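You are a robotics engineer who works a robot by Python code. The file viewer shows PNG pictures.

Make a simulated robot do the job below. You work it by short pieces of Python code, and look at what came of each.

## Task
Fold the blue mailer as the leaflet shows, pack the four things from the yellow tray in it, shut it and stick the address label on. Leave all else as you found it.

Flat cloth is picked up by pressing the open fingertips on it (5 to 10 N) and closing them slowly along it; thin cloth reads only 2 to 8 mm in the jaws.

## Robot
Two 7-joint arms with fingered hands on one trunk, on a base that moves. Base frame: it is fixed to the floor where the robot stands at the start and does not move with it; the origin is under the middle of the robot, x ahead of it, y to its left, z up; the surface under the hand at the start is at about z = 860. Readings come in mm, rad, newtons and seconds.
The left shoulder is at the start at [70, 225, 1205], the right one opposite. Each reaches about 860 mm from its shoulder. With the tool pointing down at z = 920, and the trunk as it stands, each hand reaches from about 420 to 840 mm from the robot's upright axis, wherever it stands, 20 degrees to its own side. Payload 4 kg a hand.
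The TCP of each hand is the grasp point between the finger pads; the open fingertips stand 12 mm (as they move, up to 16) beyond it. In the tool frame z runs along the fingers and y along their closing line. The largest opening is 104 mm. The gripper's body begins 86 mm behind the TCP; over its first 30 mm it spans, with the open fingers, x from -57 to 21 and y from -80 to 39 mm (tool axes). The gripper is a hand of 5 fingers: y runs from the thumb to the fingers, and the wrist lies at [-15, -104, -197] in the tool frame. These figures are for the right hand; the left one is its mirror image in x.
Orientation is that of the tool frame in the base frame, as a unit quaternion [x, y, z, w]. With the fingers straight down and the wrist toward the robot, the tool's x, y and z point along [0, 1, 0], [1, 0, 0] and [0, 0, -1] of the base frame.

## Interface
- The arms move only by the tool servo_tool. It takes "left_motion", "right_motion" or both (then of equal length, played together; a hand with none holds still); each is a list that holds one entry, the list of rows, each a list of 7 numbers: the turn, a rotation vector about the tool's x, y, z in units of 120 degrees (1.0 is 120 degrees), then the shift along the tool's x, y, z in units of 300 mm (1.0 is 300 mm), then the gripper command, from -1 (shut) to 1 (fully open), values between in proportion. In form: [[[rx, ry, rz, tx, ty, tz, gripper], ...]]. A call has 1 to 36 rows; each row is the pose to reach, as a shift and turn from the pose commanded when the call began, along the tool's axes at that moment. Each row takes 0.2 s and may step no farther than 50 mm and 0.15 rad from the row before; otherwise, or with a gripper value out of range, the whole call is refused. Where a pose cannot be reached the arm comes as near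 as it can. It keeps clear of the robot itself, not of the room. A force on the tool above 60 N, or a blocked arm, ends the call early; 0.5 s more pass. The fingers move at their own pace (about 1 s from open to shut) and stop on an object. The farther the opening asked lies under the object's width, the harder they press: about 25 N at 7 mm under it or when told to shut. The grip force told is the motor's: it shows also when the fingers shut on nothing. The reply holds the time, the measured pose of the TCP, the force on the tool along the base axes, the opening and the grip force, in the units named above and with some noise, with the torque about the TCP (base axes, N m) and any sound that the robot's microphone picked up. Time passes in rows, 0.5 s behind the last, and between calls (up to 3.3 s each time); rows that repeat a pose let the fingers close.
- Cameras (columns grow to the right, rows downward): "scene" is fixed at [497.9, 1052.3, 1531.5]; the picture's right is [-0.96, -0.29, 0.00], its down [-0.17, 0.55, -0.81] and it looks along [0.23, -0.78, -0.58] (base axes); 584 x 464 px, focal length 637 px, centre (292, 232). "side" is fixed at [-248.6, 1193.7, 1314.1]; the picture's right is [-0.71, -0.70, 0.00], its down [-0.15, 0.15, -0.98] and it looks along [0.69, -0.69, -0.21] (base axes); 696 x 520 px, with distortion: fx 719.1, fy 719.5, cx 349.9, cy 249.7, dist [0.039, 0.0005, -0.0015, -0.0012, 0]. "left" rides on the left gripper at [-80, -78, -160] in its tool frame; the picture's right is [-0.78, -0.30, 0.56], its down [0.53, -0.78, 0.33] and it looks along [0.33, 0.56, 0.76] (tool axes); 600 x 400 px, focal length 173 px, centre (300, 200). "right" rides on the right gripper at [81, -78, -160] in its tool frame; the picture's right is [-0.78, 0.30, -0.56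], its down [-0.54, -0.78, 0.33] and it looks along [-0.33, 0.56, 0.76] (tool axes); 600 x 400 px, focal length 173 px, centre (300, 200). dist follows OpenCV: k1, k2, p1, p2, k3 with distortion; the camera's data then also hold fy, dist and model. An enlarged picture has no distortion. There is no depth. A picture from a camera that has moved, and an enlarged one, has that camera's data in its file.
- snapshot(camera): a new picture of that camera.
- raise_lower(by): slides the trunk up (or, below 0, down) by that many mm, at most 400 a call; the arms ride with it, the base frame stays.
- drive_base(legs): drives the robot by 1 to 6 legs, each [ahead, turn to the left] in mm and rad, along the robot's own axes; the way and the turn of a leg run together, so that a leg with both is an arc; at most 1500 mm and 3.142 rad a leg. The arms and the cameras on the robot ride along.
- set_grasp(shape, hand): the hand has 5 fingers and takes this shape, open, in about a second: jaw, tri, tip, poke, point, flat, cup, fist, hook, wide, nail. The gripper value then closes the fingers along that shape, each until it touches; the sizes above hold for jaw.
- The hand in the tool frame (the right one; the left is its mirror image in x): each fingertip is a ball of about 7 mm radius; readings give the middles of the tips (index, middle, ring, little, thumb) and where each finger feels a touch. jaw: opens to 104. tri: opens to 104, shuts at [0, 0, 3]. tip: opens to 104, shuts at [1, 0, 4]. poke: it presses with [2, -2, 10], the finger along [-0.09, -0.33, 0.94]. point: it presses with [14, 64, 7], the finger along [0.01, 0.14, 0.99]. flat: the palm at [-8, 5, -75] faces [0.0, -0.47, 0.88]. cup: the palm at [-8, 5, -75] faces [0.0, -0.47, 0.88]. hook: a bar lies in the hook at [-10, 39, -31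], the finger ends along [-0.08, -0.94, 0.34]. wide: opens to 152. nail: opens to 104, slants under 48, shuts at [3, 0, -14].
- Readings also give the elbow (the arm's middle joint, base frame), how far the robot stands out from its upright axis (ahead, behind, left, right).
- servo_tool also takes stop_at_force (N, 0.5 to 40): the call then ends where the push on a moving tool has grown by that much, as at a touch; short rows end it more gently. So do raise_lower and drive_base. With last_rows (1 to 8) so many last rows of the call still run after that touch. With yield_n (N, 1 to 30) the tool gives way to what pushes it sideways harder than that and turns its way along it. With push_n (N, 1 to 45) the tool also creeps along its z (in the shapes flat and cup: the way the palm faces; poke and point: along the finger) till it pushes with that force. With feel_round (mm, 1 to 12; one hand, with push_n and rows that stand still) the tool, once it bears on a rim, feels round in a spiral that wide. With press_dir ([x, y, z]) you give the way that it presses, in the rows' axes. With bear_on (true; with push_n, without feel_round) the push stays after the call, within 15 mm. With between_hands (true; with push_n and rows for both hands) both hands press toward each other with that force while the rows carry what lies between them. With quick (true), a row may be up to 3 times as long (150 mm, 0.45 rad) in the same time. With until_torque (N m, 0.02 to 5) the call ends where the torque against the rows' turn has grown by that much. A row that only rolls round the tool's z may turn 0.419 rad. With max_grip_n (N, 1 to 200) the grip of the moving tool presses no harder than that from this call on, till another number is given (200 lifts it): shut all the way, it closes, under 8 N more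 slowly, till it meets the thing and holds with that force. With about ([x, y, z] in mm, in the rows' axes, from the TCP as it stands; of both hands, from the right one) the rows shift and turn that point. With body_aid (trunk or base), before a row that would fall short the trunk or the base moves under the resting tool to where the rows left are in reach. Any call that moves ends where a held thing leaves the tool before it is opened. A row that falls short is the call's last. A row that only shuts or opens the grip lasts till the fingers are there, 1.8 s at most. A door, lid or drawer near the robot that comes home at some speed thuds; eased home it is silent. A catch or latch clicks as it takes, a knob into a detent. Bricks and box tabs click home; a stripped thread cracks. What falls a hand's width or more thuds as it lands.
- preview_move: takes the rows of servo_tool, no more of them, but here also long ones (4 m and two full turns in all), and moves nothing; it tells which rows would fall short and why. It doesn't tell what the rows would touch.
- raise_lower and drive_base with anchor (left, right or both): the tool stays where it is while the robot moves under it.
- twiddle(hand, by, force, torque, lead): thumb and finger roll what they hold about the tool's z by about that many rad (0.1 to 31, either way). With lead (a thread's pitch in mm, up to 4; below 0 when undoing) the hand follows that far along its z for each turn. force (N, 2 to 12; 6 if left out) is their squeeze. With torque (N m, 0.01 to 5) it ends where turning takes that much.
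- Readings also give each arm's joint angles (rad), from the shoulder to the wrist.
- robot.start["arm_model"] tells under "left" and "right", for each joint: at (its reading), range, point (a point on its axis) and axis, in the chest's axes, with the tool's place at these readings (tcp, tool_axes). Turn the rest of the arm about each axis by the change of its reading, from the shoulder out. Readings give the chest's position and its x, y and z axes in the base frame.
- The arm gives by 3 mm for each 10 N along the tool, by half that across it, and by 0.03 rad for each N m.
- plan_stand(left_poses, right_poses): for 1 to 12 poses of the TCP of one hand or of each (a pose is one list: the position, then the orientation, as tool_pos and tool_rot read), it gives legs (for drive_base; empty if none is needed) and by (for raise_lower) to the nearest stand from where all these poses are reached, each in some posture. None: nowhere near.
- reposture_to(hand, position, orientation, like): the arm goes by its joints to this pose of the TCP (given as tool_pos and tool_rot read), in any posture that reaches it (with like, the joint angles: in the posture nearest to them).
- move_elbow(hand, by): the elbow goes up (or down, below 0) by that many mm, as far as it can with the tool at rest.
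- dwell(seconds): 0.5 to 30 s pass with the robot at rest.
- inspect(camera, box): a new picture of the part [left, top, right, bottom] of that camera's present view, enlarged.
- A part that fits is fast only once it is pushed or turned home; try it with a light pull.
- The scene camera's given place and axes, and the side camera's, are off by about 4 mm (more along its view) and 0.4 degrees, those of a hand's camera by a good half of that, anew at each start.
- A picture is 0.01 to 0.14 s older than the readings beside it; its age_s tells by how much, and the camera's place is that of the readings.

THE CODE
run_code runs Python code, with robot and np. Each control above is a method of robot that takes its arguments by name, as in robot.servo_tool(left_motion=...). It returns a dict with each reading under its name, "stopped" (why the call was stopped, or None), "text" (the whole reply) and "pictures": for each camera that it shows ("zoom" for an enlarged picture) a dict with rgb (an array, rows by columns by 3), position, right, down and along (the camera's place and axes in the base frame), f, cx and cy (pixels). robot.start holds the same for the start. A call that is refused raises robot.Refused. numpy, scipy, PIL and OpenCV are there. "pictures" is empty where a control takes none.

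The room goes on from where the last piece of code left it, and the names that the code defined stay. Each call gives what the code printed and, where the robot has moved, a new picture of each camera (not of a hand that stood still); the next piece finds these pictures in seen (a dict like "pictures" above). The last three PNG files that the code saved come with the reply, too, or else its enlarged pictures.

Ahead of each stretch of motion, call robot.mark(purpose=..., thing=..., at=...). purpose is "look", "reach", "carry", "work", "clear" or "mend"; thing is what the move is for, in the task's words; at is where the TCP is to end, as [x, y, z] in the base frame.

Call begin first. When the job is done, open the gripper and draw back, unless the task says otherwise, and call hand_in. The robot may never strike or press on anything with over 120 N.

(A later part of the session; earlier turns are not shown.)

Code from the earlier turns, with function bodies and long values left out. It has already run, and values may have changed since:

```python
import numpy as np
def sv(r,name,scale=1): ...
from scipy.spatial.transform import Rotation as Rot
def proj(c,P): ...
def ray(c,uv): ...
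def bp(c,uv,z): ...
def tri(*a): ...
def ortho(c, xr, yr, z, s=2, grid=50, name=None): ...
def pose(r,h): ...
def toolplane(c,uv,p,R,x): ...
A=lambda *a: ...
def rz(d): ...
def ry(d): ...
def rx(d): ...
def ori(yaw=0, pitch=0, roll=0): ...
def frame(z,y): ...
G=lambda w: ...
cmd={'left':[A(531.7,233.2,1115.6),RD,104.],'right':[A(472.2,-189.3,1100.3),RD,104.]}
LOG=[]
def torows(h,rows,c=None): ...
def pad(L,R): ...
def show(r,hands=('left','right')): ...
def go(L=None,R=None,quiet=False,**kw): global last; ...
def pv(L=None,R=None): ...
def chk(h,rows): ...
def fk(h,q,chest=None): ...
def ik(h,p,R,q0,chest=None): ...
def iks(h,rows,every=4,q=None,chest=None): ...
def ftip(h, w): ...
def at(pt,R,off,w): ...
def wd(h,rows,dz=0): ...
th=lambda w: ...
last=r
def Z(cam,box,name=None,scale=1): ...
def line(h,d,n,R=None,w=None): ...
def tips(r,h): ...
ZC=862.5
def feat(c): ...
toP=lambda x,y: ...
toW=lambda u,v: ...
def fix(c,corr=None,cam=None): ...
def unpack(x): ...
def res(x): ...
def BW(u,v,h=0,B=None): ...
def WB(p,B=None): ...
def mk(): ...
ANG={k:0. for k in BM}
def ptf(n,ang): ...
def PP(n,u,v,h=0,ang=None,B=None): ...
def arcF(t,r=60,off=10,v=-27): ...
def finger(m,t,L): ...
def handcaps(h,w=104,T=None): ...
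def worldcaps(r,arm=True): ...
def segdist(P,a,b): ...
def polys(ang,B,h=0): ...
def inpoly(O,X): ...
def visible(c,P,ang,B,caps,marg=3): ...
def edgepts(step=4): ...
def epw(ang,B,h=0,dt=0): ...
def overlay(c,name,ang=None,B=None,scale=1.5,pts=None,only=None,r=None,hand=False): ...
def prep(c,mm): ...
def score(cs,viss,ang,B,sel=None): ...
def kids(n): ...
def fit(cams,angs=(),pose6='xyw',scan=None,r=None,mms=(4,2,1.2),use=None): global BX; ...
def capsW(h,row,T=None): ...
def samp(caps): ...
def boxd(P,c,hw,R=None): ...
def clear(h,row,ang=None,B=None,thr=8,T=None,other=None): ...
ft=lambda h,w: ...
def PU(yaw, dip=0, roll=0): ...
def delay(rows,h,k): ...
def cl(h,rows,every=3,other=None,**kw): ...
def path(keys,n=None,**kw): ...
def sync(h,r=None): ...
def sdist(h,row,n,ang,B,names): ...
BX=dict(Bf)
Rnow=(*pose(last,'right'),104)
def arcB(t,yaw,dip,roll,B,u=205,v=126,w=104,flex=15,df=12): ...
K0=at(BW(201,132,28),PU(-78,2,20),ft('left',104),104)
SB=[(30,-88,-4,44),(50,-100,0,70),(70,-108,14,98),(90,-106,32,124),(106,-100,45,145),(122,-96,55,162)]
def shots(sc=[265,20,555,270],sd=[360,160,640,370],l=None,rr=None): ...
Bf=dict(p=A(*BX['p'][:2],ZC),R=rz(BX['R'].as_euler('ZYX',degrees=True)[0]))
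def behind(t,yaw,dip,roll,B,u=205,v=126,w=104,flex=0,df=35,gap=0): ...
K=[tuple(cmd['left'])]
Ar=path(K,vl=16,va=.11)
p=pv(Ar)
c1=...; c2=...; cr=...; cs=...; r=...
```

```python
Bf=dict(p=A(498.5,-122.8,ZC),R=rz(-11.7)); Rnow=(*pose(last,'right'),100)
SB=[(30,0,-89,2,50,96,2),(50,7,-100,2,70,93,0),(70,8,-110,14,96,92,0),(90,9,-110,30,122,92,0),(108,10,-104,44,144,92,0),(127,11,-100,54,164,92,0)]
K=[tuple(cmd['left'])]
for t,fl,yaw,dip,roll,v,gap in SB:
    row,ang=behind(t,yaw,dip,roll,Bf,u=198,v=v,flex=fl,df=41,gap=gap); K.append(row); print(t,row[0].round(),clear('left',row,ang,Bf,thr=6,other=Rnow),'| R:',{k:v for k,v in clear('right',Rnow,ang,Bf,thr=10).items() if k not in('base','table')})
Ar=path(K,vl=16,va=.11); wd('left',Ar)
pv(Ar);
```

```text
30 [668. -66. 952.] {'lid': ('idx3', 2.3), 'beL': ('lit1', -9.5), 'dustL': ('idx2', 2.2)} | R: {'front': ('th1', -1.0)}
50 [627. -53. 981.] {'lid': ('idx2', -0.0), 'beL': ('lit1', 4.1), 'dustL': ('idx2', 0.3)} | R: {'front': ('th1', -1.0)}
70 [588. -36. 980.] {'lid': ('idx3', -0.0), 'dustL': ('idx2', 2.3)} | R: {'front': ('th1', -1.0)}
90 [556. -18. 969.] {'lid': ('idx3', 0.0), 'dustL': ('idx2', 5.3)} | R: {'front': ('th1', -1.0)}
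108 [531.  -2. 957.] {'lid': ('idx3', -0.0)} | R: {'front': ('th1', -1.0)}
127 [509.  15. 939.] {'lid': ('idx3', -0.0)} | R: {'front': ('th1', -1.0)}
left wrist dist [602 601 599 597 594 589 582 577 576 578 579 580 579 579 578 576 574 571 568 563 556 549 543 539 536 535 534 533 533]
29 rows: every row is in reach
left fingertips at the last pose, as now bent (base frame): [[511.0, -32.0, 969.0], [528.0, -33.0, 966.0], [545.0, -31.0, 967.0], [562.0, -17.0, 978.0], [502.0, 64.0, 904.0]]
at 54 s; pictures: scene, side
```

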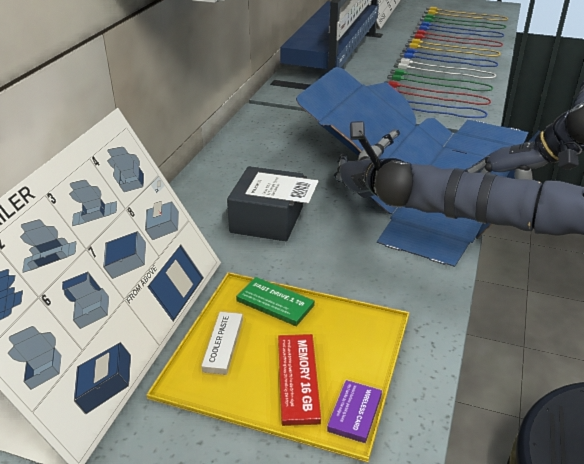

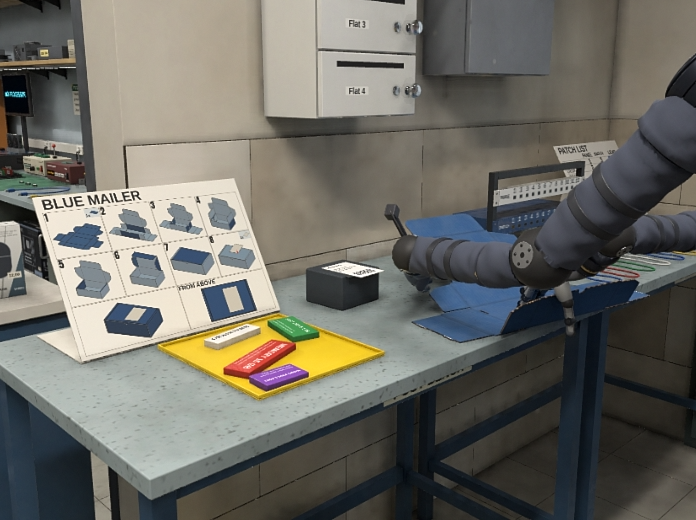

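```python
IDXL=A(-5.6,57.4,3)
def behind(t,yaw,dip,roll,B,u=218,v=94,flex=0,df=41,gap=0):
    ang=dict(front=61,back=t,lid=flex,dustL=df); R=PU(yaw,dip,roll)
    return at(PP('lid',u,v,-10.5-gap,ang,B),R,IDXL,104),ang
SB=[(29,-1,-97,4,46,96,5),(50,7,-104,4,70,94,0),(70,8,-111,14,96,94,0),(90,9,-110,30,122,94,0),(108,10,-104,44,144,94,0),(128,11,-100,54,164,94,0)]
K=[tuple(cmd['left'])]
for t,fl,yaw,dip,roll,v,gap in SB:
    row,ang=behind(t,yaw,dip,roll,Bf,v=v,flex=fl,gap=gap); K.append(row); print(t,row[0].round(),clear('left',row,ang,Bf,thr=6,other=Rnow))
A1=path(K[:2],vl=12,va=.06); A2=path(K[1:],vl=16,va=.11); wd('left',A1+A2); cl('left',A1,every=1,thr=4)
p=pv(A1+A2)
```

```text
29 [677. -65. 952.] {'lid': ('idx2', 4.9), 'beL': ('lit1', 2.3), 'dustL': ('idx2', 5.3)}
50 [630. -50. 984.] {'lid': ('idx3', 0.7), 'dustL': ('idx2', 1.8)}
70 [591. -31. 985.] {'lid': ('idx3', 0.6), 'dustL': ('idx2', 3.5)}
90 [557. -12. 975.] {'lid': ('idx3', 0.5), 'dustL': ('idx2', 5.3)}
108 [530.   5. 963.] {'lid': ('idx3', 0.5)}
128 [504.  20. 942.] {'lid': ('idx3', 0.4)}
left wrist dist [604 607 610 614 618 620 619 615 609 601 593 588 587 586 585 584 582 580 578 574 570 566 561 554 546 539 534 531 529 528 527 527]
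  left 3 {'beL': ('lit1', 3.0)}
  left 4 {'beL': ('lit1', 0.7)}
  left 5 {'beL': ('palm', -0.0)}
32 rows: every row is in reach
left fingertips at the last pose, as now bent (base frame): [[506.0, -26.0, 971.0], [523.0, -28.0, 969.0], [540.0, -25.0, 970.0], [556.0, -11.0, 981.0], [496.0, 70.0, 907.0]]
at 56 s; pictures: scene, side
```

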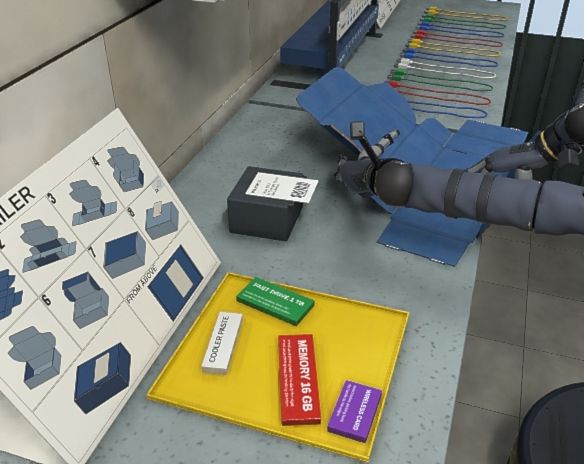

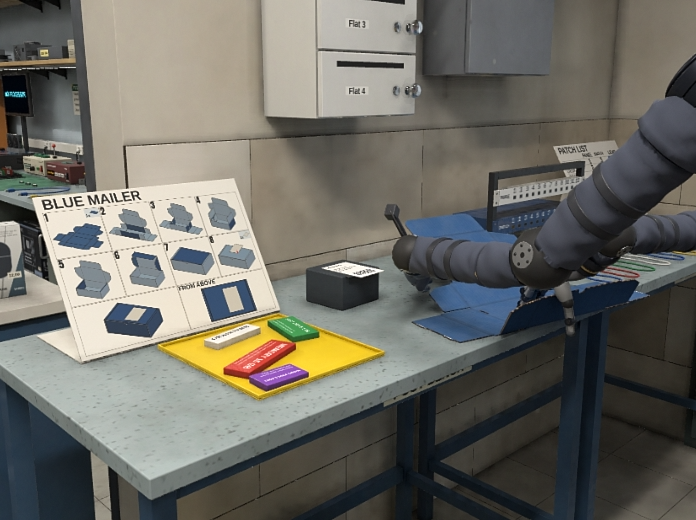

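```python
robot.mark(purpose='work',thing='blue mailer: fold the back wall up and crease it',at=[float(x) for x in K[-1][0]])
r=go(A1+A2+[A2[-1]]*2)
cs,c1,c2,cr=shots(sc=[300,20,584,270])
BX=dict(Bf); ANG.update(back=122,lid=12,dustL=41,tuck=2)
fit([cs,c1,c2,cr],['front','back','lid','dustL','tuck'],pose6='xyw',mms=(7,4,2,1.5),scan={'back':(105,135),'lid':(0,35)})
overlay(cs,'a.png'); overlay(c1,'b.png'); overlay(c2,'c.png'); print([WB(x) for x in tips(r,'left')])
```

```text
t 63.9 stopped: None
  left p [506.2  20.9 941.4] dp [ 2.22  0.52 -0.78] dR [ 0.1  0.2 -0. ] F [1.3, -1.7, 2.4] T [-0.08, 0.02, 0.05] w 97.8 gf 0.1 q [ 0.46  0.28 -0.41  1.32  1.64 -1.31 -1.21]
  right p [433.3 -37.1 869.2] dp [ 7.12 -2.83  5.21] dR [-0.4 -2.8 -0.3] F [5.3, -1.8, 20.4] T [-0.34, -1.24, -0.07] w 96.5 gf 0.0 q [ 0.56  0.41 -1.35  1.94 -0.1  -1.58  1.45]
   | left_mean force: [0.51, -1.08, 1.11]
   | left_touch: [[-9.8, 49.7, 7.8], -, -, -, -]
   | right_mean force: [4.82, -2.31, 20.19]
   | right_still pressing with: 20
   | right_touch: [-, [-10.2, 62.2, 11.0], -, -, -]
   | left joints allow a turn about the tool's z of: [1.92, -2.443]
box [ 497.73 -121.04  862.5 ] [-11.83   0.     0.  ] {'front': np.float64(64.4), 'back': np.float64(132.3), 'lid': np.float64(4.0), 'tuck': np.float64(2.2), 'dustL': np.float64(45.1)}
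[array([-11.36,  96.45, 104.54]), array([  7.27,  95.46, 107.59]), array([ 23.95, 101.17, 107.86]), array([ 37.23, 117.95, 119.42]), array([-38.24, 185.31,  45.  ])]
at 64 s; pictures: scene, left, side, a.png, b.png, c.png
```

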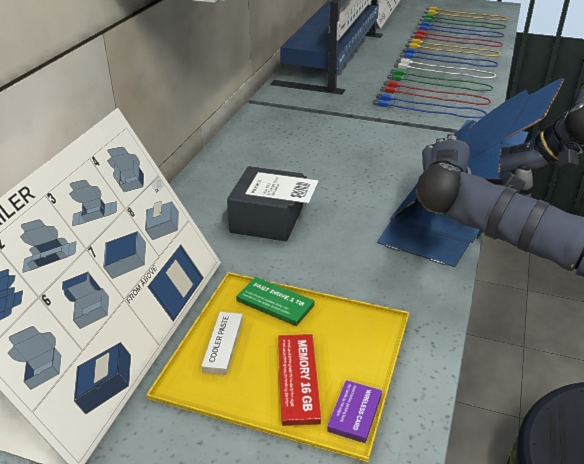

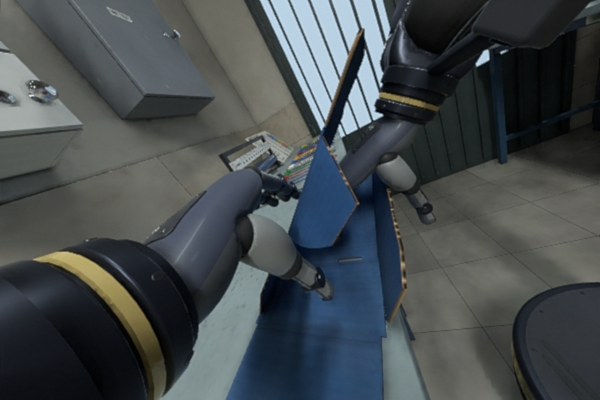

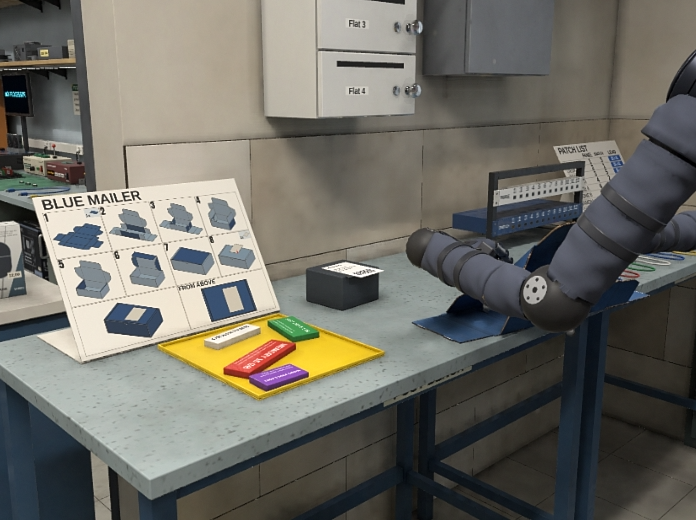

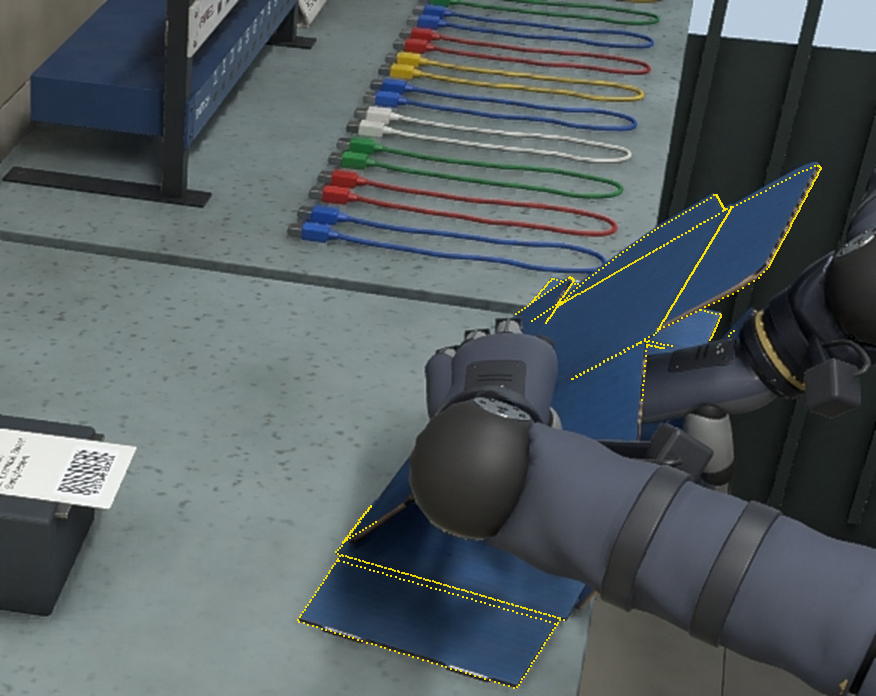

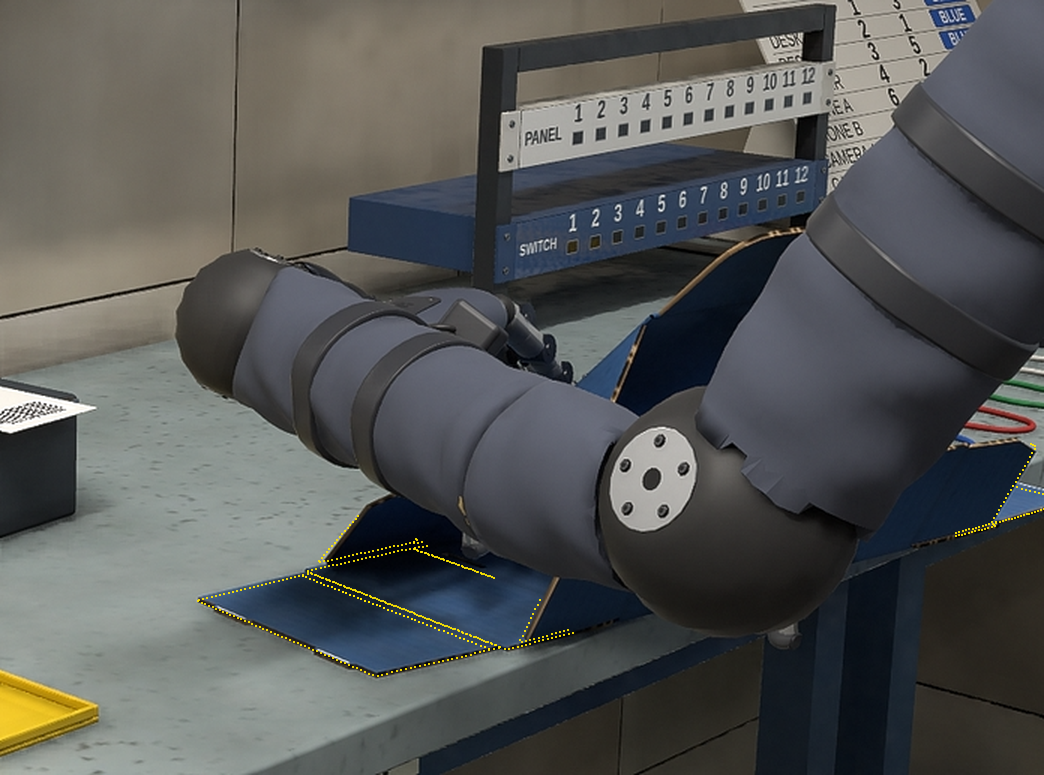

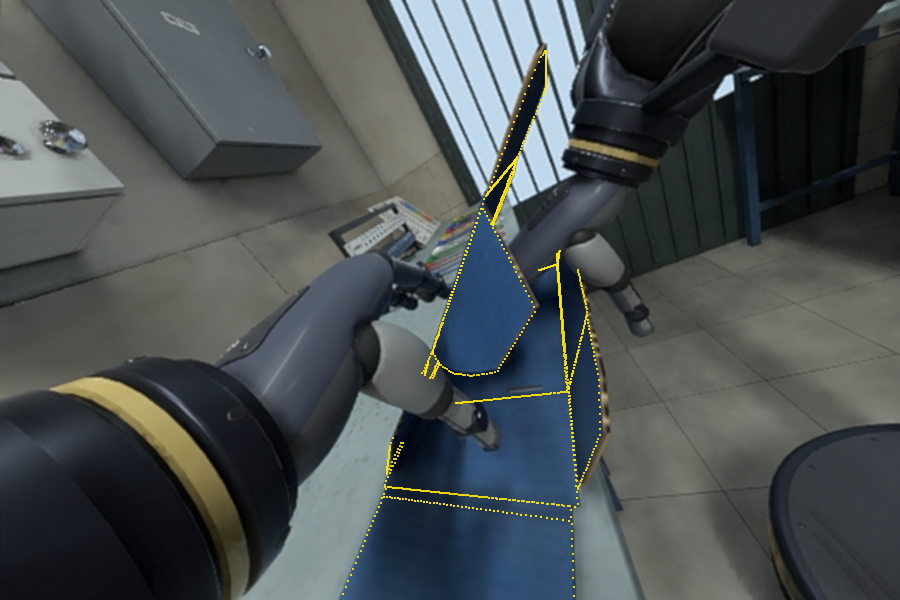

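```python
Bf=dict(BX)
K=[tuple(cmd['left'])]
for t,fl,yaw,dip,roll,v,gap in [(108,3,-102,55,170,95,0),(86,0,-104,56,177,98,2),(80,0,-104,56,178,104,6)]:
    row,ang=behind(t,yaw,dip,roll,Bf,v=v,flex=fl,gap=gap,df=45); K.append(row); print(t,row[0].round(),clear('left',row,ang,Bf,thr=8,other=Rnow))
K.append((K[-1][0]+Bf['R'].apply(A(0,85,22)),PU(-95,58,178),104))
Ar=path(K,vl=20,va=.1); wd('left',Ar); cl('left',Ar[8:],every=1,ang=dict(front=62,back=88,dustL=45),thr=5); iks('left',Ar,every=5)
p=pv(Ar)
if 'every row is in reach' in p['text']:
    robot.mark(purpose='clear',thing='blue mailer: let the back wall spring back',at=[float(x) for x in K[-1][0]])
    r=go(Ar)
    cs,c1,c2,cr=shots(sc=[300,0,584,270])
    ANG.update(back=88,lid=0,dustL=45,tuck=2,front=61)
    fit([cs,c1,c2,cr],['front','back','lid','dustL','tuck'],pose6='xyw',mms=(6,3,1.5),scan={'back':(70,100)})
    overlay(cs,'a.png'); overlay(c2,'c.png')
```

```text
108 [562.  12. 969.] {'lid': ('idx3', 0.1), 'dustL': ('idx2', 7.3)}
86 [629.   2. 973.] {'lid': ('idx2', -1.1), 'dustL': ('idx2', -0.3)}
80 [650.   4. 969.] {'lid': ('idx2', 1.8), 'dustL': ('idx2', 2.2)}
left wrist dist [531 537 549 565 584 604 626 647 668 683 686 684 679 670 664 662]
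0 [ 0.48  0.28 -0.42  1.32  1.65 -1.3  -1.21] err 0.0 0.000 elbow [ 231.  309. 1031.] wrist [ 528.  220. 1042.]
5 [ 0.84  0.17 -0.54  0.81  1.75 -1.45 -1.48] err 0.0 0.000 elbow [ 323.  271. 1101.] wrist [ 625.  203. 1073.]
7 [ 1.15 -0.02 -0.58  0.13  1.77 -1.56 -1.86] err 3.9 0.010 elbow [ 377.  209. 1189.] wrist [ 667.  193. 1079.]
8 [ 1.17 -0.02 -0.58  0.13  1.76 -1.55 -1.87] err 17.1 0.042 elbow [ 378.  209. 1193.] wrist [ 669.  193. 1086.]
9 [ 1.17 -0.02 -0.57  0.13  1.75 -1.53 -1.88] err 27.0 0.067 elbow [ 379.  210. 1194.] wrist [ 670.  195. 1088.]
10 [ 1.17 -0.   -0.56  0.12  1.74 -1.53 -1.89] err 28.7 0.071 elbow [ 379.  214. 1195.] wrist [ 672.  203. 1090.]
11 [ 1.18  0.02 -0.53  0.13  1.72 -1.53 -1.88] err 27.7 0.069 elbow [ 380.  221. 1197.] wrist [ 673.  216. 1094.]
12 [ 1.18  0.04 -0.49  0.13  1.68 -1.54 -1.87] err 24.0 0.060 elbow [ 381.  231. 1199.] wrist [ 675.  236. 1098.]
13 [ 1.19  0.08 -0.45  0.13  1.65 -1.55 -1.86] err 18.7 0.046 elbow [ 381.  242. 1202.] wrist [ 676.  257. 1103.]
14 [ 1.2   0.1  -0.42  0.13  1.63 -1.56 -1.84] err 14.6 0.036 elbow [ 382.  250. 1204.] wrist [ 676.  272. 1107.]
15 [ 1.2   0.1  -0.42  0.13  1.62 -1.56 -1.84] err 13.1 0.032 elbow [ 382.  252. 1204.] wrist [ 676.  277. 1109.]
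16 rows: left hand would fall short: row 8, 9, 10, 11, 12, 13, 14, 15, 16 (row 8: the arm is stretched; short by 6.0 mm and 0.017 rad; the last pose is in reach with the trunk moved by -100.0 mm; with body_aid the robot looks for a place from which the rows are in reach)
left fingertips at the last pose, as now bent (base frame): [[660.0, 44.0, 1011.0], [676.0, 35.0, 1017.0], [693.0, 36.0, 1021.0], [709.0, 47.0, 1035.0], [670.0, 138.0, 957.0]]
at 66 s; pictures: scene, side
```

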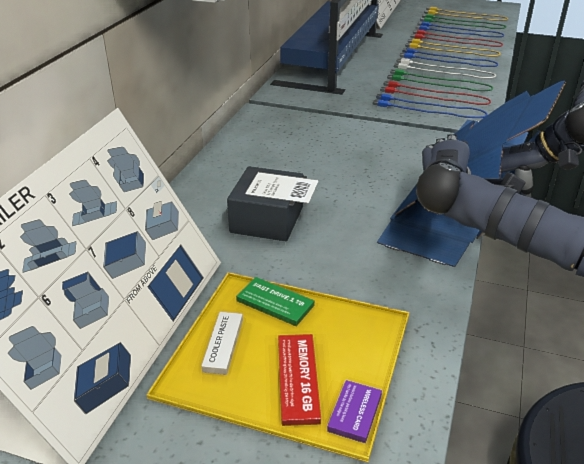

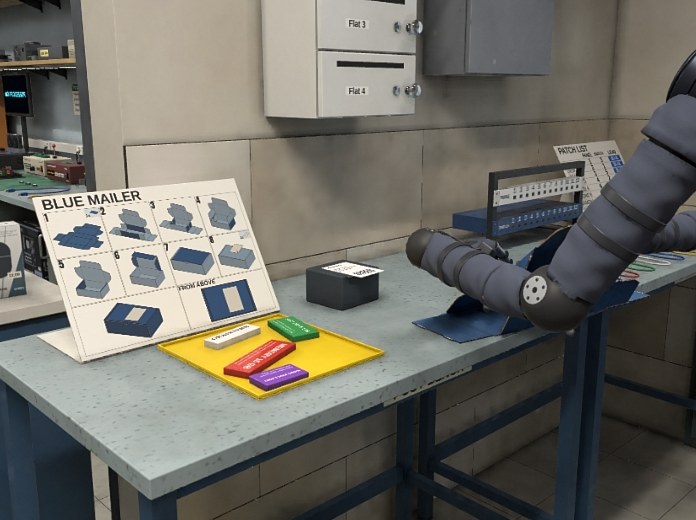

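```python
K=[tuple(cmd['left'])]
for t,fl,yaw,dip,roll,v,gap in [(108,3,-102,49,154,95,0),(86,0,-104,42,142,99,2),(81,0,-103,41,141,110,5)]:
    row,ang=behind(t,yaw,dip,roll,Bf,v=v,flex=fl,gap=gap,df=45); K.append(row); print(t,row[0].round(),clear('left',row,ang,Bf,thr=8,other=Rnow))
K.append((K[-1][0]+Bf['R'].apply(A(-18,88,8)),PU(-92,44,150),104))
Ar=path(K,vl=20,va=.1); wd('left',Ar); cl('left',Ar[8:],every=1,ang=dict(front=62,back=88,dustL=45),thr=5)
p=pv(Ar)
if 'every row is in reach' in p['text']:
    robot.mark(purpose='clear',thing='blue mailer: let the back wall spring back',at=[float(x) for x in K[-1][0]])
    r=go(Ar)
    cs,c1,c2,cr=shots(sc=[300,0,584,270])
    ANG.update(back=88,lid=0,dustL=45,tuck=2,front=61)
    fit([cs,c1,c2,cr],['front','back','lid','dustL','tuck'],pose6='xyw',mms=(6,3,1.5),scan={'back':(70,100)})
    overlay(cs,'a.png'); overlay(c2,'c.png')
```

```text
108 [546.  10. 966.] {'lid': ('idx3', 0.3), 'dustL': ('idx2', 6.9)}
86 [594.  -3. 968.] {'lid': ('idx2', 1.3), 'dustL': ('idx2', 1.7)}
81 [609.   3. 965.] {'lid': ('idx3', 5.2), 'dustL': ('idx3', 5.8)}
left wrist dist [530 533 541 552 567 583 596 603 600 596 591 586 582 580]
14 rows: every row is in reach
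left fingertips at the last pose, as now bent (base frame): [[633.0, 54.0, 1008.0], [648.0, 59.0, 1002.0], [663.0, 66.0, 999.0], [676.0, 86.0, 1005.0], [581.0, 131.0, 934.0]]
t 71.6 stopped: None
  left p [610.8  94.1 972. ] dp [ 1.49  0.99 -0.98] dR [ 0.1 -0.  -0.2] F [-0.4, 0.4, -0.1] T [-0.01, 0.0, -0.02] w 98.1 gf 0.0 q [ 0.62  0.29 -0.25  0.99  1.76 -1.26 -1.14]
  right p [433.2 -36.8 869.1] dp [ 7.02 -2.53  5.11] dR [-0.4 -2.8 -0.3] F [5.0, -2.0, 20.5] T [-0.36, -1.28, -0.06] w 96.5 gf 0.0 q [ 0.56  0.41 -1.35  1.94 -0.1  -1.58  1.45]
   | right_still pressing with: 20
   | right_touch: [-, [-10.7, 61.9, 10.8], -, -, -]
   | left joints allow a turn about the tool's z of: [0.524, -3.491]
box [ 497.3 -122.3  862.5] [-11.84   0.     0.  ] {'front': np.float64(62.0), 'back': np.float64(103.9), 'lid': np.float64(-0.3), 'tuck': np.float64(3.3), 'dustL': np.float64(47.9)}
at 72 s; pictures: scene, left, side, a.png, c.png
```

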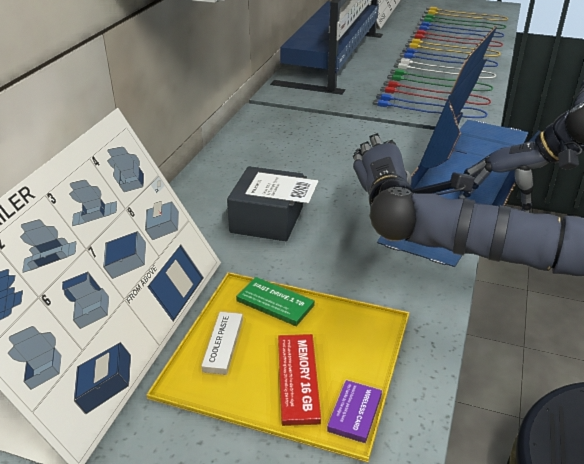

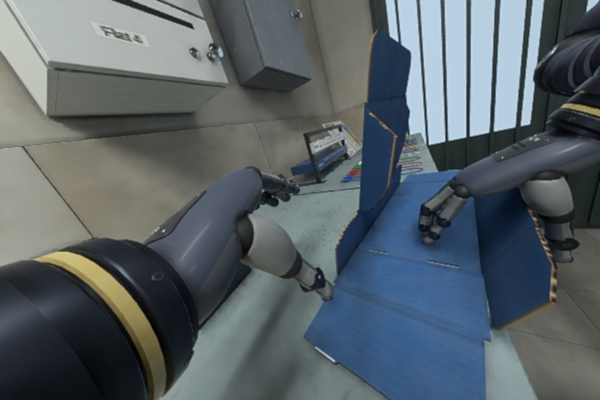

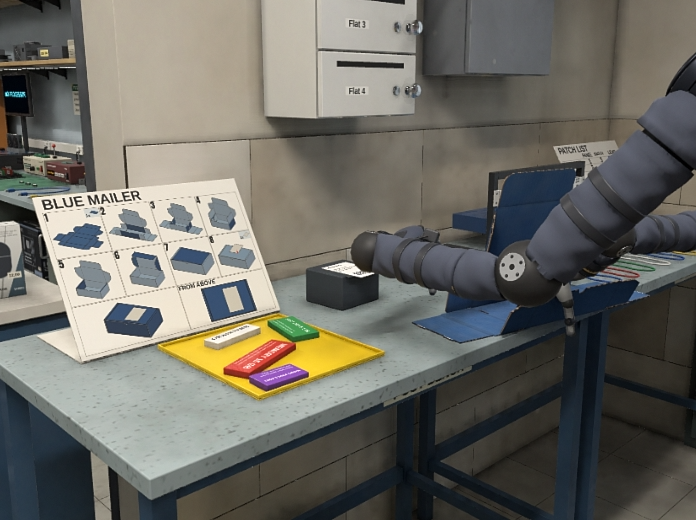

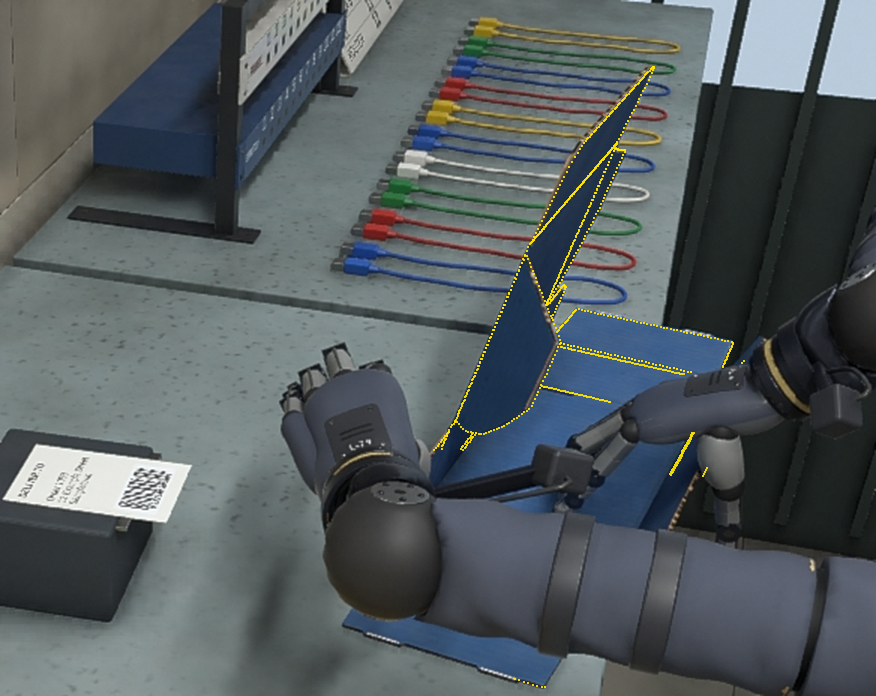

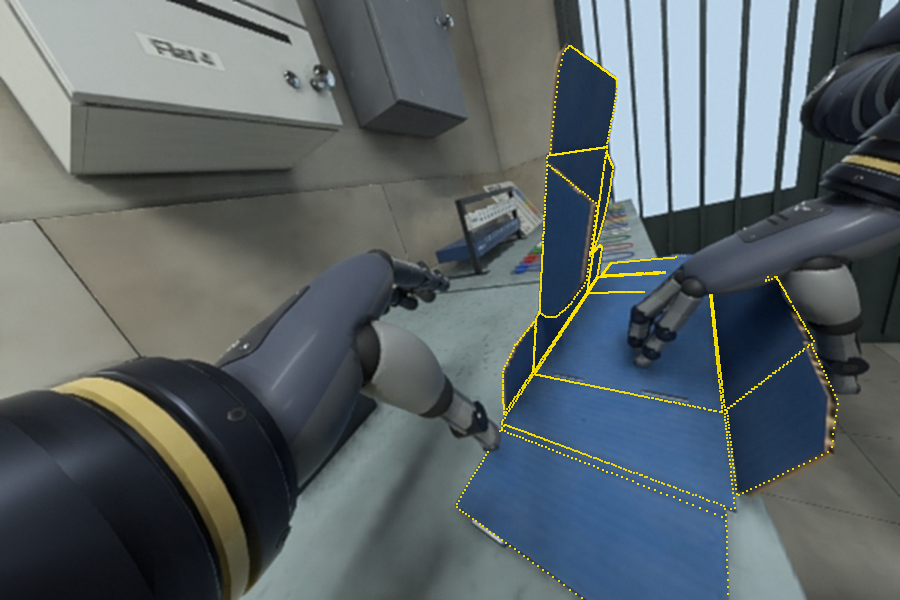

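```python
Bf=dict(BX); THL=A(0.3,-59,1.5)
def flapedge(t,fl,df,u=232): return PP('dustL',u,177,0,dict(back=t,lid=fl,dustL=df),Bf)
Ro=PU(-86,12,95); ux=Bf['R'].apply([1,0,0]); vx=Bf['R'].apply([0,1,0]); uz=A(0,0,1)
def thk(t,fl,df,gap=0,R=Ro): 
    e=flapedge(t,fl,df); nb=A(*(PP('lid',200,0,1,dict(back=t,lid=fl),Bf)-PP('lid',200,0,0,dict(back=t,lid=fl),Bf)))
    return at(e+nb*(9+gap)-vx*16,R,THL,104),dict(front=62,back=t,lid=fl,dustL=df)
r0,a0=thk(104,0,48,gap=14)
K=[tuple(cmd['left']),(r0[0]+vx*62-uz*12,PU(-88,22,110),104),r0]
K2=[r0]
for t,fl,df,R in [(104,0,48,Ro),(88,-4,33,PU(-86,10,90)),(74,-7,24,PU(-86,8,84)),(61,-8,20,PU(-86,6,78))]:
    row,ang=thk(t,fl,df,R=R); K2.append(row); print(t,row[0].round(),WB(flapedge(t,fl,df)).round(),clear('left',row,ang,Bf,thr=10,other=Rnow))
A1=path(K,vl=22,va=.12); A2=path(K2,vl=16,va=.1); cl('left',A1,every=1,thr=8,other=[Rnow]); wd('left',A1+A2)
p=pv(A1+A2)
```

```text
104 [ 567.   22. 1004.] [ -9. 155. 138.] {'dustL': ('th2', -0.1)}
88 [ 629.   21. 1022.] [ 52. 166. 158.] {'dustL': ('th2', 1.6)}
74 [ 681.   16. 1017.] [104. 171. 156.] {'dustL': ('th2', 2.3)}
61 [ 720.   10. 1000.] [143. 173. 143.] {'dustL': ('th2', 2.2), 'printer': ('lit2', 9.5)}
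left wrist dist [577 569 557 545 533 522 512 502 493 483 474 469 468 469 474 482 490 497 506 517 528 541 553 566 579 591 599 602]
28 rows: every row is in reach
left fingertips at the last pose, as now bent (base frame): [[780.0, 13.0, 992.0], [776.0, 14.0, 975.0], [773.0, 19.0, 958.0], [765.0, 39.0, 946.0], [662.0, 5.0, 1010.0]]
at 74 s; pictures: scene, side
```

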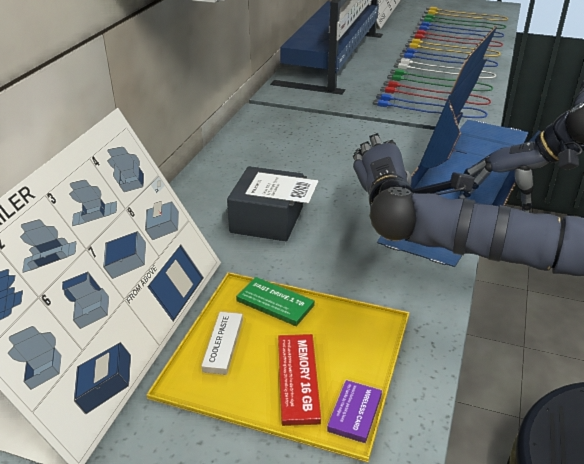

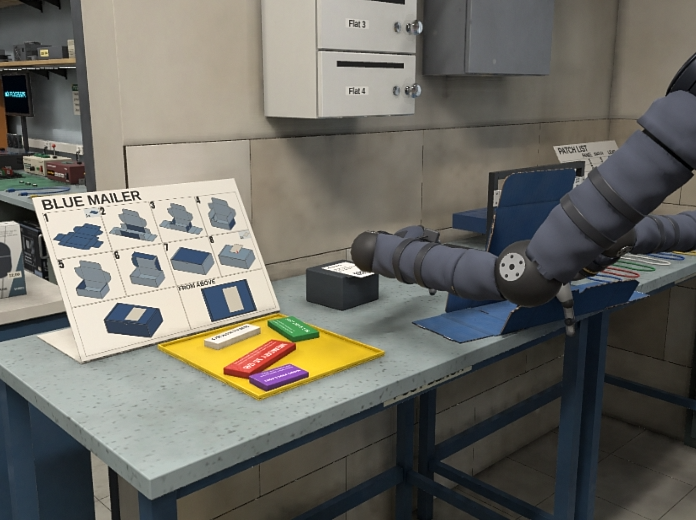

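```python
def thk(t,fl,df,gap=0,R=Ro,w=70):
    e=flapedge(t,fl,df,240); nb=A(*(PP('lid',200,0,1,dict(back=t,lid=fl),Bf)-PP('lid',200,0,0,dict(back=t,lid=fl),Bf)))
    return at(e+nb*(8+gap)-vx*17,R,ftip('left',w)[1],w),dict(front=62,back=t,lid=fl,dustL=df)
Ro=PU(-90,12,95)
r0,a0=thk(104,0,48,gap=14,R=Ro)
K=[tuple(cmd['left']),(r0[0]+vx*62-uz*12,PU(-88,22,110),80),r0]; K2=[r0]
for t,fl,df,R in [(104,0,48,Ro),(88,-4,33,PU(-88,10,92)),(74,-7,24,PU(-86,10,88)),(61,-8,20,PU(-84,10,84))]:
    row,ang=thk(t,fl,df,R=R); K2.append(row); print(t,row[0].round(),clear('left',row,ang,Bf,thr=20,other=Rnow))
A1=path(K,vl=22,va=.12); A2=path(K2,vl=16,va=.1); cl('left',A1,every=1,thr=6,other=[Rnow]); wd('left',A2)
robot.mark(purpose='mend',thing='blue mailer: bring the back wall back to upright',at=[float(x) for x in K2[-1][0]])
r=go(A1+A2+[A2[-1]]*2)
cs,c1,c2,cr=shots(sc=[265,0,555,270])
ANG.update(back=61,lid=-8,dustL=20)
fit([cs,c1,c2,cr],['back','lid','dustL','tuck'],pose6='xyw',mms=(6,3,1.5),scan={'back':(50,80),'lid':(-21,3),'dustL':(0,45)})
overlay(cs,'a.png'); overlay(c2,'c.png')
```

```text
104 [ 550.   18. 1011.] {'dustL': ('th2', 1.5)}
88 [ 614.   18. 1032.] {'dustL': ('th2', 3.8)}
74 [ 669.   14. 1028.] {'dustL': ('th2', 5.1)}
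61 [ 710.    9. 1013.] {'dustL': ('th3', 5.5)}
left wrist dist [463 468 476 483 490 498 507 518 528 539 549 560 571 578 580]
t 80.2 stopped: None
  left p [ 710.6    9.4 1012. ] dp [ 0.71  0.39 -1.14] dR [ 0.3 -0.1 -0.2] F [-1.0, -0.7, 0.4] T [0.0, 0.01, -0.03] w 71.5 gf 0.0 q [ 0.66  0.14 -0.41  0.99  1.54 -0.59  0.3 ]
  right p [433.  -36.8 869.1] dp [ 6.82 -2.53  5.11] dR [-0.4 -2.8 -0.2] F [4.3, -2.4, 19.2] T [-0.33, -1.24, -0.02] w 96.5 gf 0.0 q [ 0.56  0.41 -1.35  1.94 -0.1  -1.57  1.45]
   | left_mean force: [-0.46, -0.3, 0.7]
   | left_touch: [-, -, -, -, [2.9, -37.5, 0.0]]
   | right_mean force: [4.72, -2.24, 19.99]
   | right_still pressing with: 20
   | right_touch: [-, [-10.1, 62.0, 11.0], -, -, -]
   | left joints allow a turn about the tool's z of: [0.698, -1.571]
box [ 497.85 -122.11  862.5 ] [-11.74   0.     0.  ] {'front': np.float64(62.0), 'back': np.float64(59.4), 'lid': np.float64(-6.0), 'tuck': np.float64(4.7), 'dustL': np.float64(29.2)}
at 81 s; pictures: scene, left, side, a.png, c.png
```

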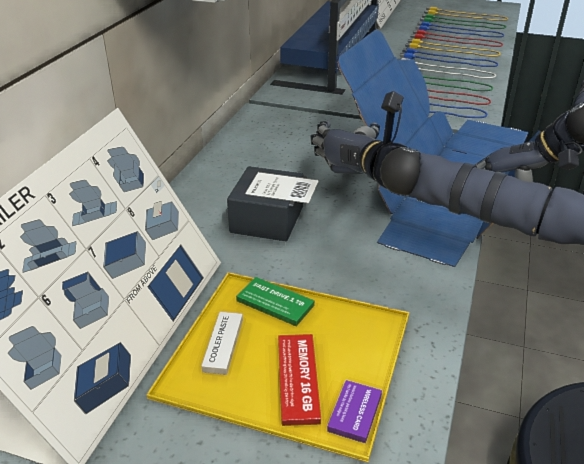

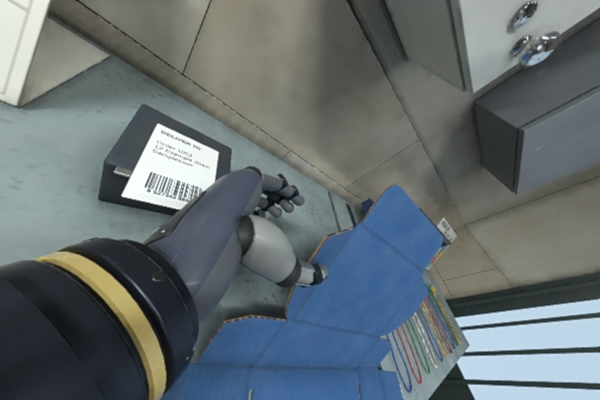

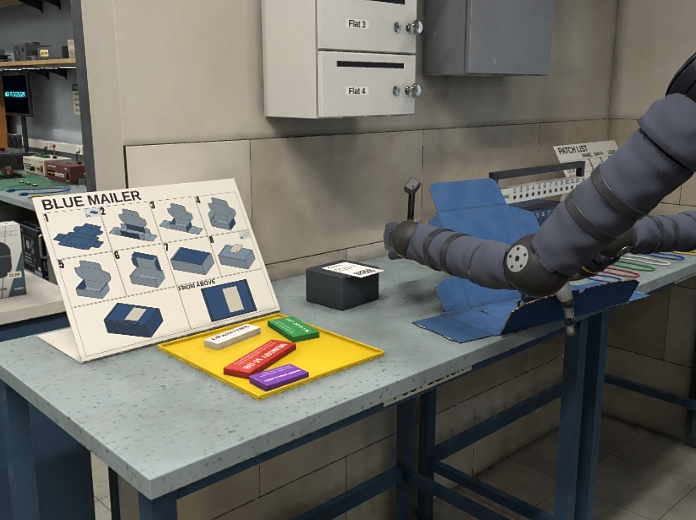

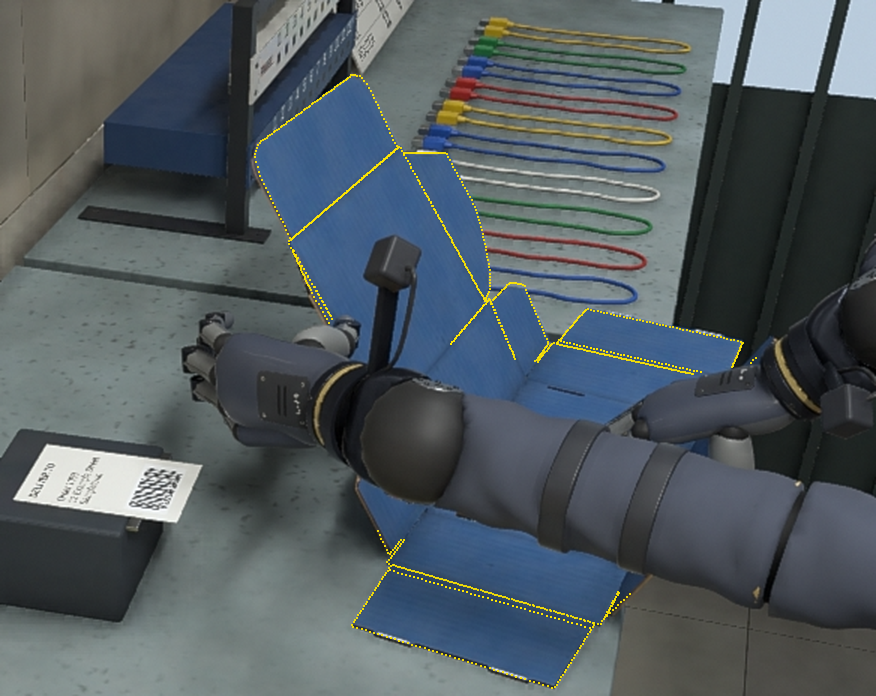

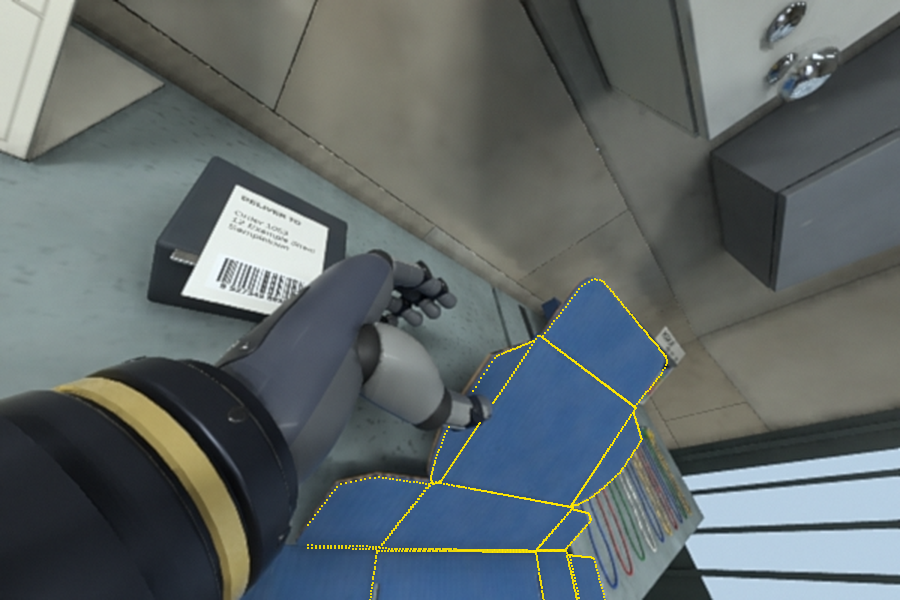

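```python
K=[tuple(cmd['left'])]+[thk(t,fl,df,R=R,gap=g)[0] for t,fl,df,R,g in [(76,-4,32,PU(-86,10,90),0),(95,0,42,PU(-86,14,100),5)]]
Ar=path(K,vl=18,va=.1)
robot.mark(purpose='clear',thing='blue mailer: let the back wall return',at=[float(x) for x in K[-1][0]])
r=go(Ar)
cs,c1,c2,cr=shots(sc=[300,0,584,270])
ANG.update(back=85,lid=0,dustL=42)
fit([cs,c1,c2,cr],['back','lid','dustL','tuck','front'],pose6='xyw',mms=(6,3,1.5),scan={'back':(65,100),'dustL':(20,55)})
overlay(cs,'a.png'); overlay(c2,'c.png')
```

```text
t 83.2 stopped: None
  left p [ 572.8   22.5 1026. ] dp [-1.08  2.54 -1.69] dR [ 0.   0.1 -0.4] F [0.5, 0.4, -0.7] T [0.03, 0.01, 0.01] w 72.0 gf 0.1 q [ 0.28  0.34 -0.4   1.61  1.5  -0.54  0.22]
  right p [433.2 -36.6 869.1] dp [ 7.02 -2.33  5.11] dR [-0.4 -2.8 -0.2] F [5.1, -1.4, 18.8] T [-0.34, -1.24, -0.05] w 96.5 gf 0.1 q [ 0.56  0.41 -1.35  1.94 -0.1  -1.57  1.45]
   | right_still pressing with: 20
   | right_touch: [-, [-9.7, 61.8, 10.5], -, -, -]
   | left joints allow a turn about the tool's z of: [0.0, 0.0]
box [ 497.23 -122.31  862.5 ] [-11.75   0.     0.  ] {'front': np.float64(64.3), 'back': np.float64(81.1), 'lid': np.float64(-7.9), 'tuck': np.float64(6.5), 'dustL': np.float64(43.9)}
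at 84 s; pictures: scene, left, side, a.png, c.png
```

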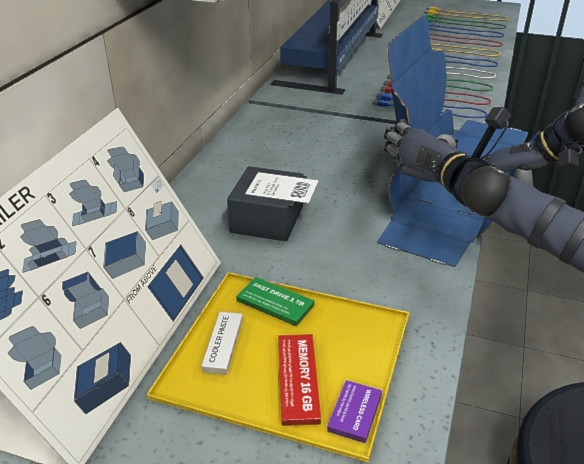

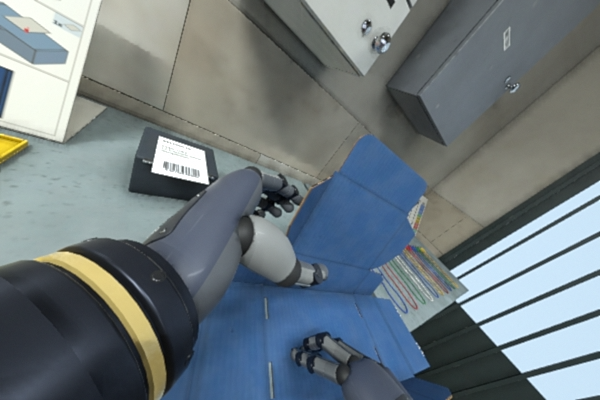

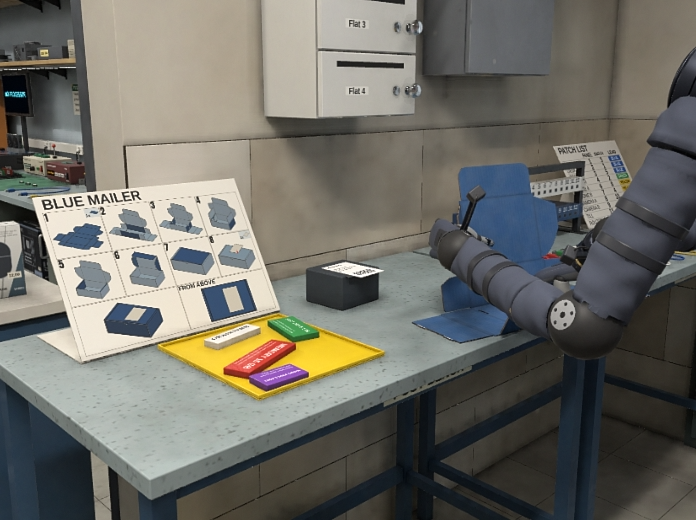

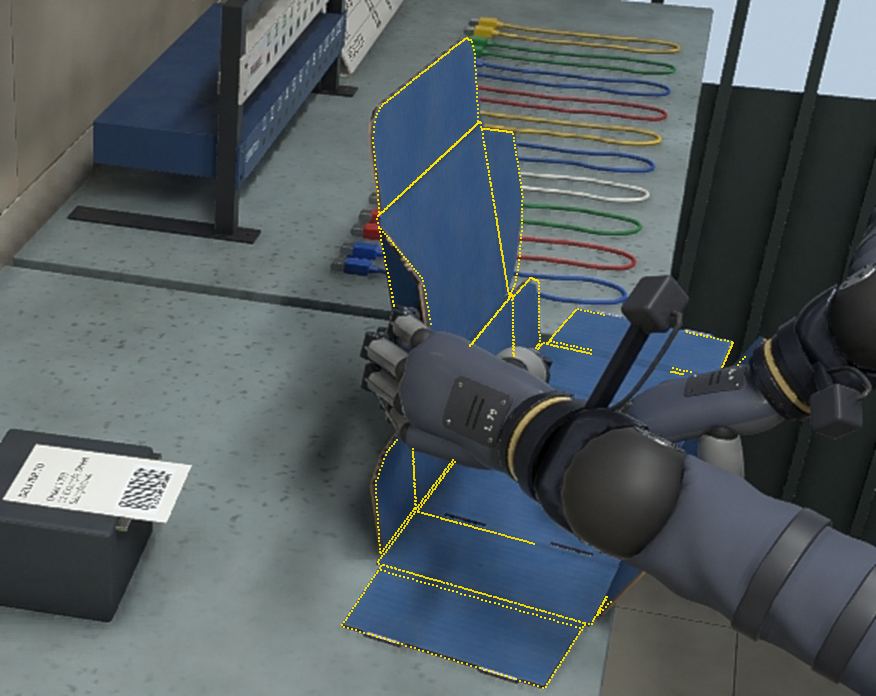

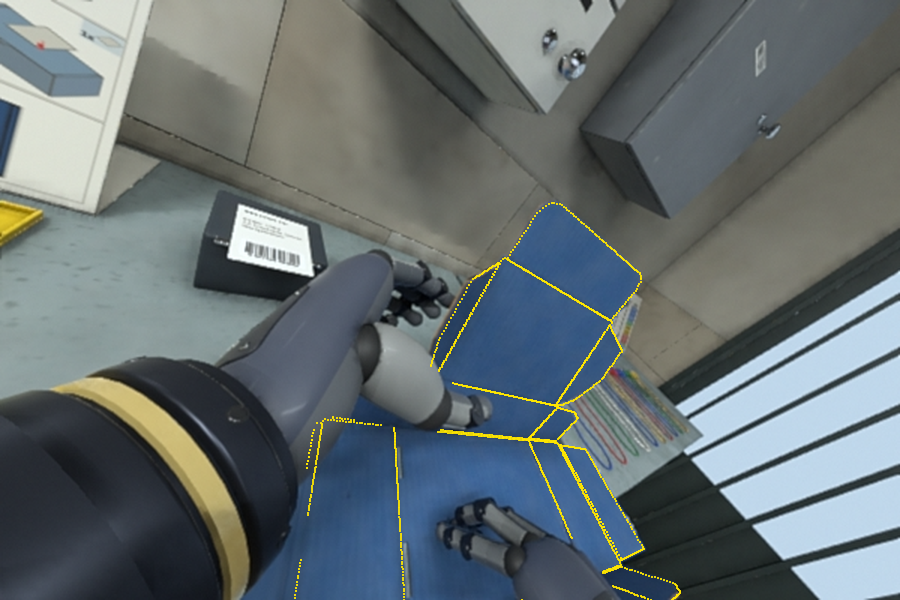

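```python
robot.mark(purpose='clear',thing='blue mailer: right hand off the base',at=[430,-36,925])
r=robot.raise_lower(by=60,anchor='left'); last=r; LOG.append(r)
def truecmd(h):
    """commanded pose from a standing preview's fingertips"""
    rr=robot.preview_move(**{h+'_motion':[[[0,0,0,0,0,0,G(cmd[h][2])]]]})
    ln=[l for l in rr['text'].split('\n') if l.startswith(h+' fingertips')][0]; W=np.array(eval(ln.split(':')[1]),float); T=np.array(last[h+'_fingertips'])
    R,_=Rot.align_vectors(W-W.mean(0),T-T.mean(0)); return W.mean(0)-R.apply(T.mean(0)),R
show(r); print(r['chest position'])
for h in('left','right'):
    p,R=truecmd(h); pm,Rm=pose(r,h); print(h,p,'meas-true',pm-p,(Rm*R.inv()).as_rotvec(degrees=True),'mine-true',cmd[h][0]-p,(cmd[h][1]*R.inv()).as_rotvec(degrees=True))
    if h=='right': cmd[h][0]=p; cmd[h][1]=Rm
cs,c1,c2,cr=shots(sc=[300,0,584,270])
fit([cs,c1,c2,cr],['back','lid','dustL','tuck','front'],pose6='xyw',mms=(4,2,1.2))
overlay(cs,'a.png'); overlay(c1,'b.png'); overlay(cr,'c.png')
```

```text
t 85.4 stopped: None
  left p [ 575.4   23.8 1025.1] dp [ 1.52  3.84 -2.59] dR [ 0.   0.1 -0.4] F [-0.1, -0.3, -0.4] T [0.01, 0.01, -0.01] w 72.0 gf 0.1 q [ 0.24  0.26 -0.35  1.44  1.69 -0.58 -0.11]
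  right p [426.  -37.6 917.6] dp [-0.18 -3.33 53.61] dR [-0.1  0.5  0. ] F [0.4, 0.5, -0.2] T [0.01, 0.03, 0.0] w 96.6 gf 0.1 q [ 0.56  0.41 -1.34  1.93 -0.04 -1.57  1.44]
[-0.6, 0.4, 1363.6]
left [ 573.9    21.93 1026.55] meas-true [ 1.5   1.87 -1.45] [-0.44  0.01 -0.47] mine-true [-0.02 -1.98  1.14] [-0.49 -0.12 -0.1 ]
right [425.58 -37.19 915.93] meas-true [ 0.42 -0.41  1.67] [ 1.05 -0.54 -0.22] mine-true [  0.6    2.91 -51.94] [ 1.15 -1.04 -0.22]
box [ 498.13 -122.65  862.5 ] [-11.6   0.    0. ] {'front': np.float64(65.8), 'back': np.float64(78.9), 'lid': np.float64(-4.0), 'tuck': np.float64(3.8), 'dustL': np.float64(43.1)}
at 86 s; pictures: scene, right, side, a.png, b.png, c.png
```

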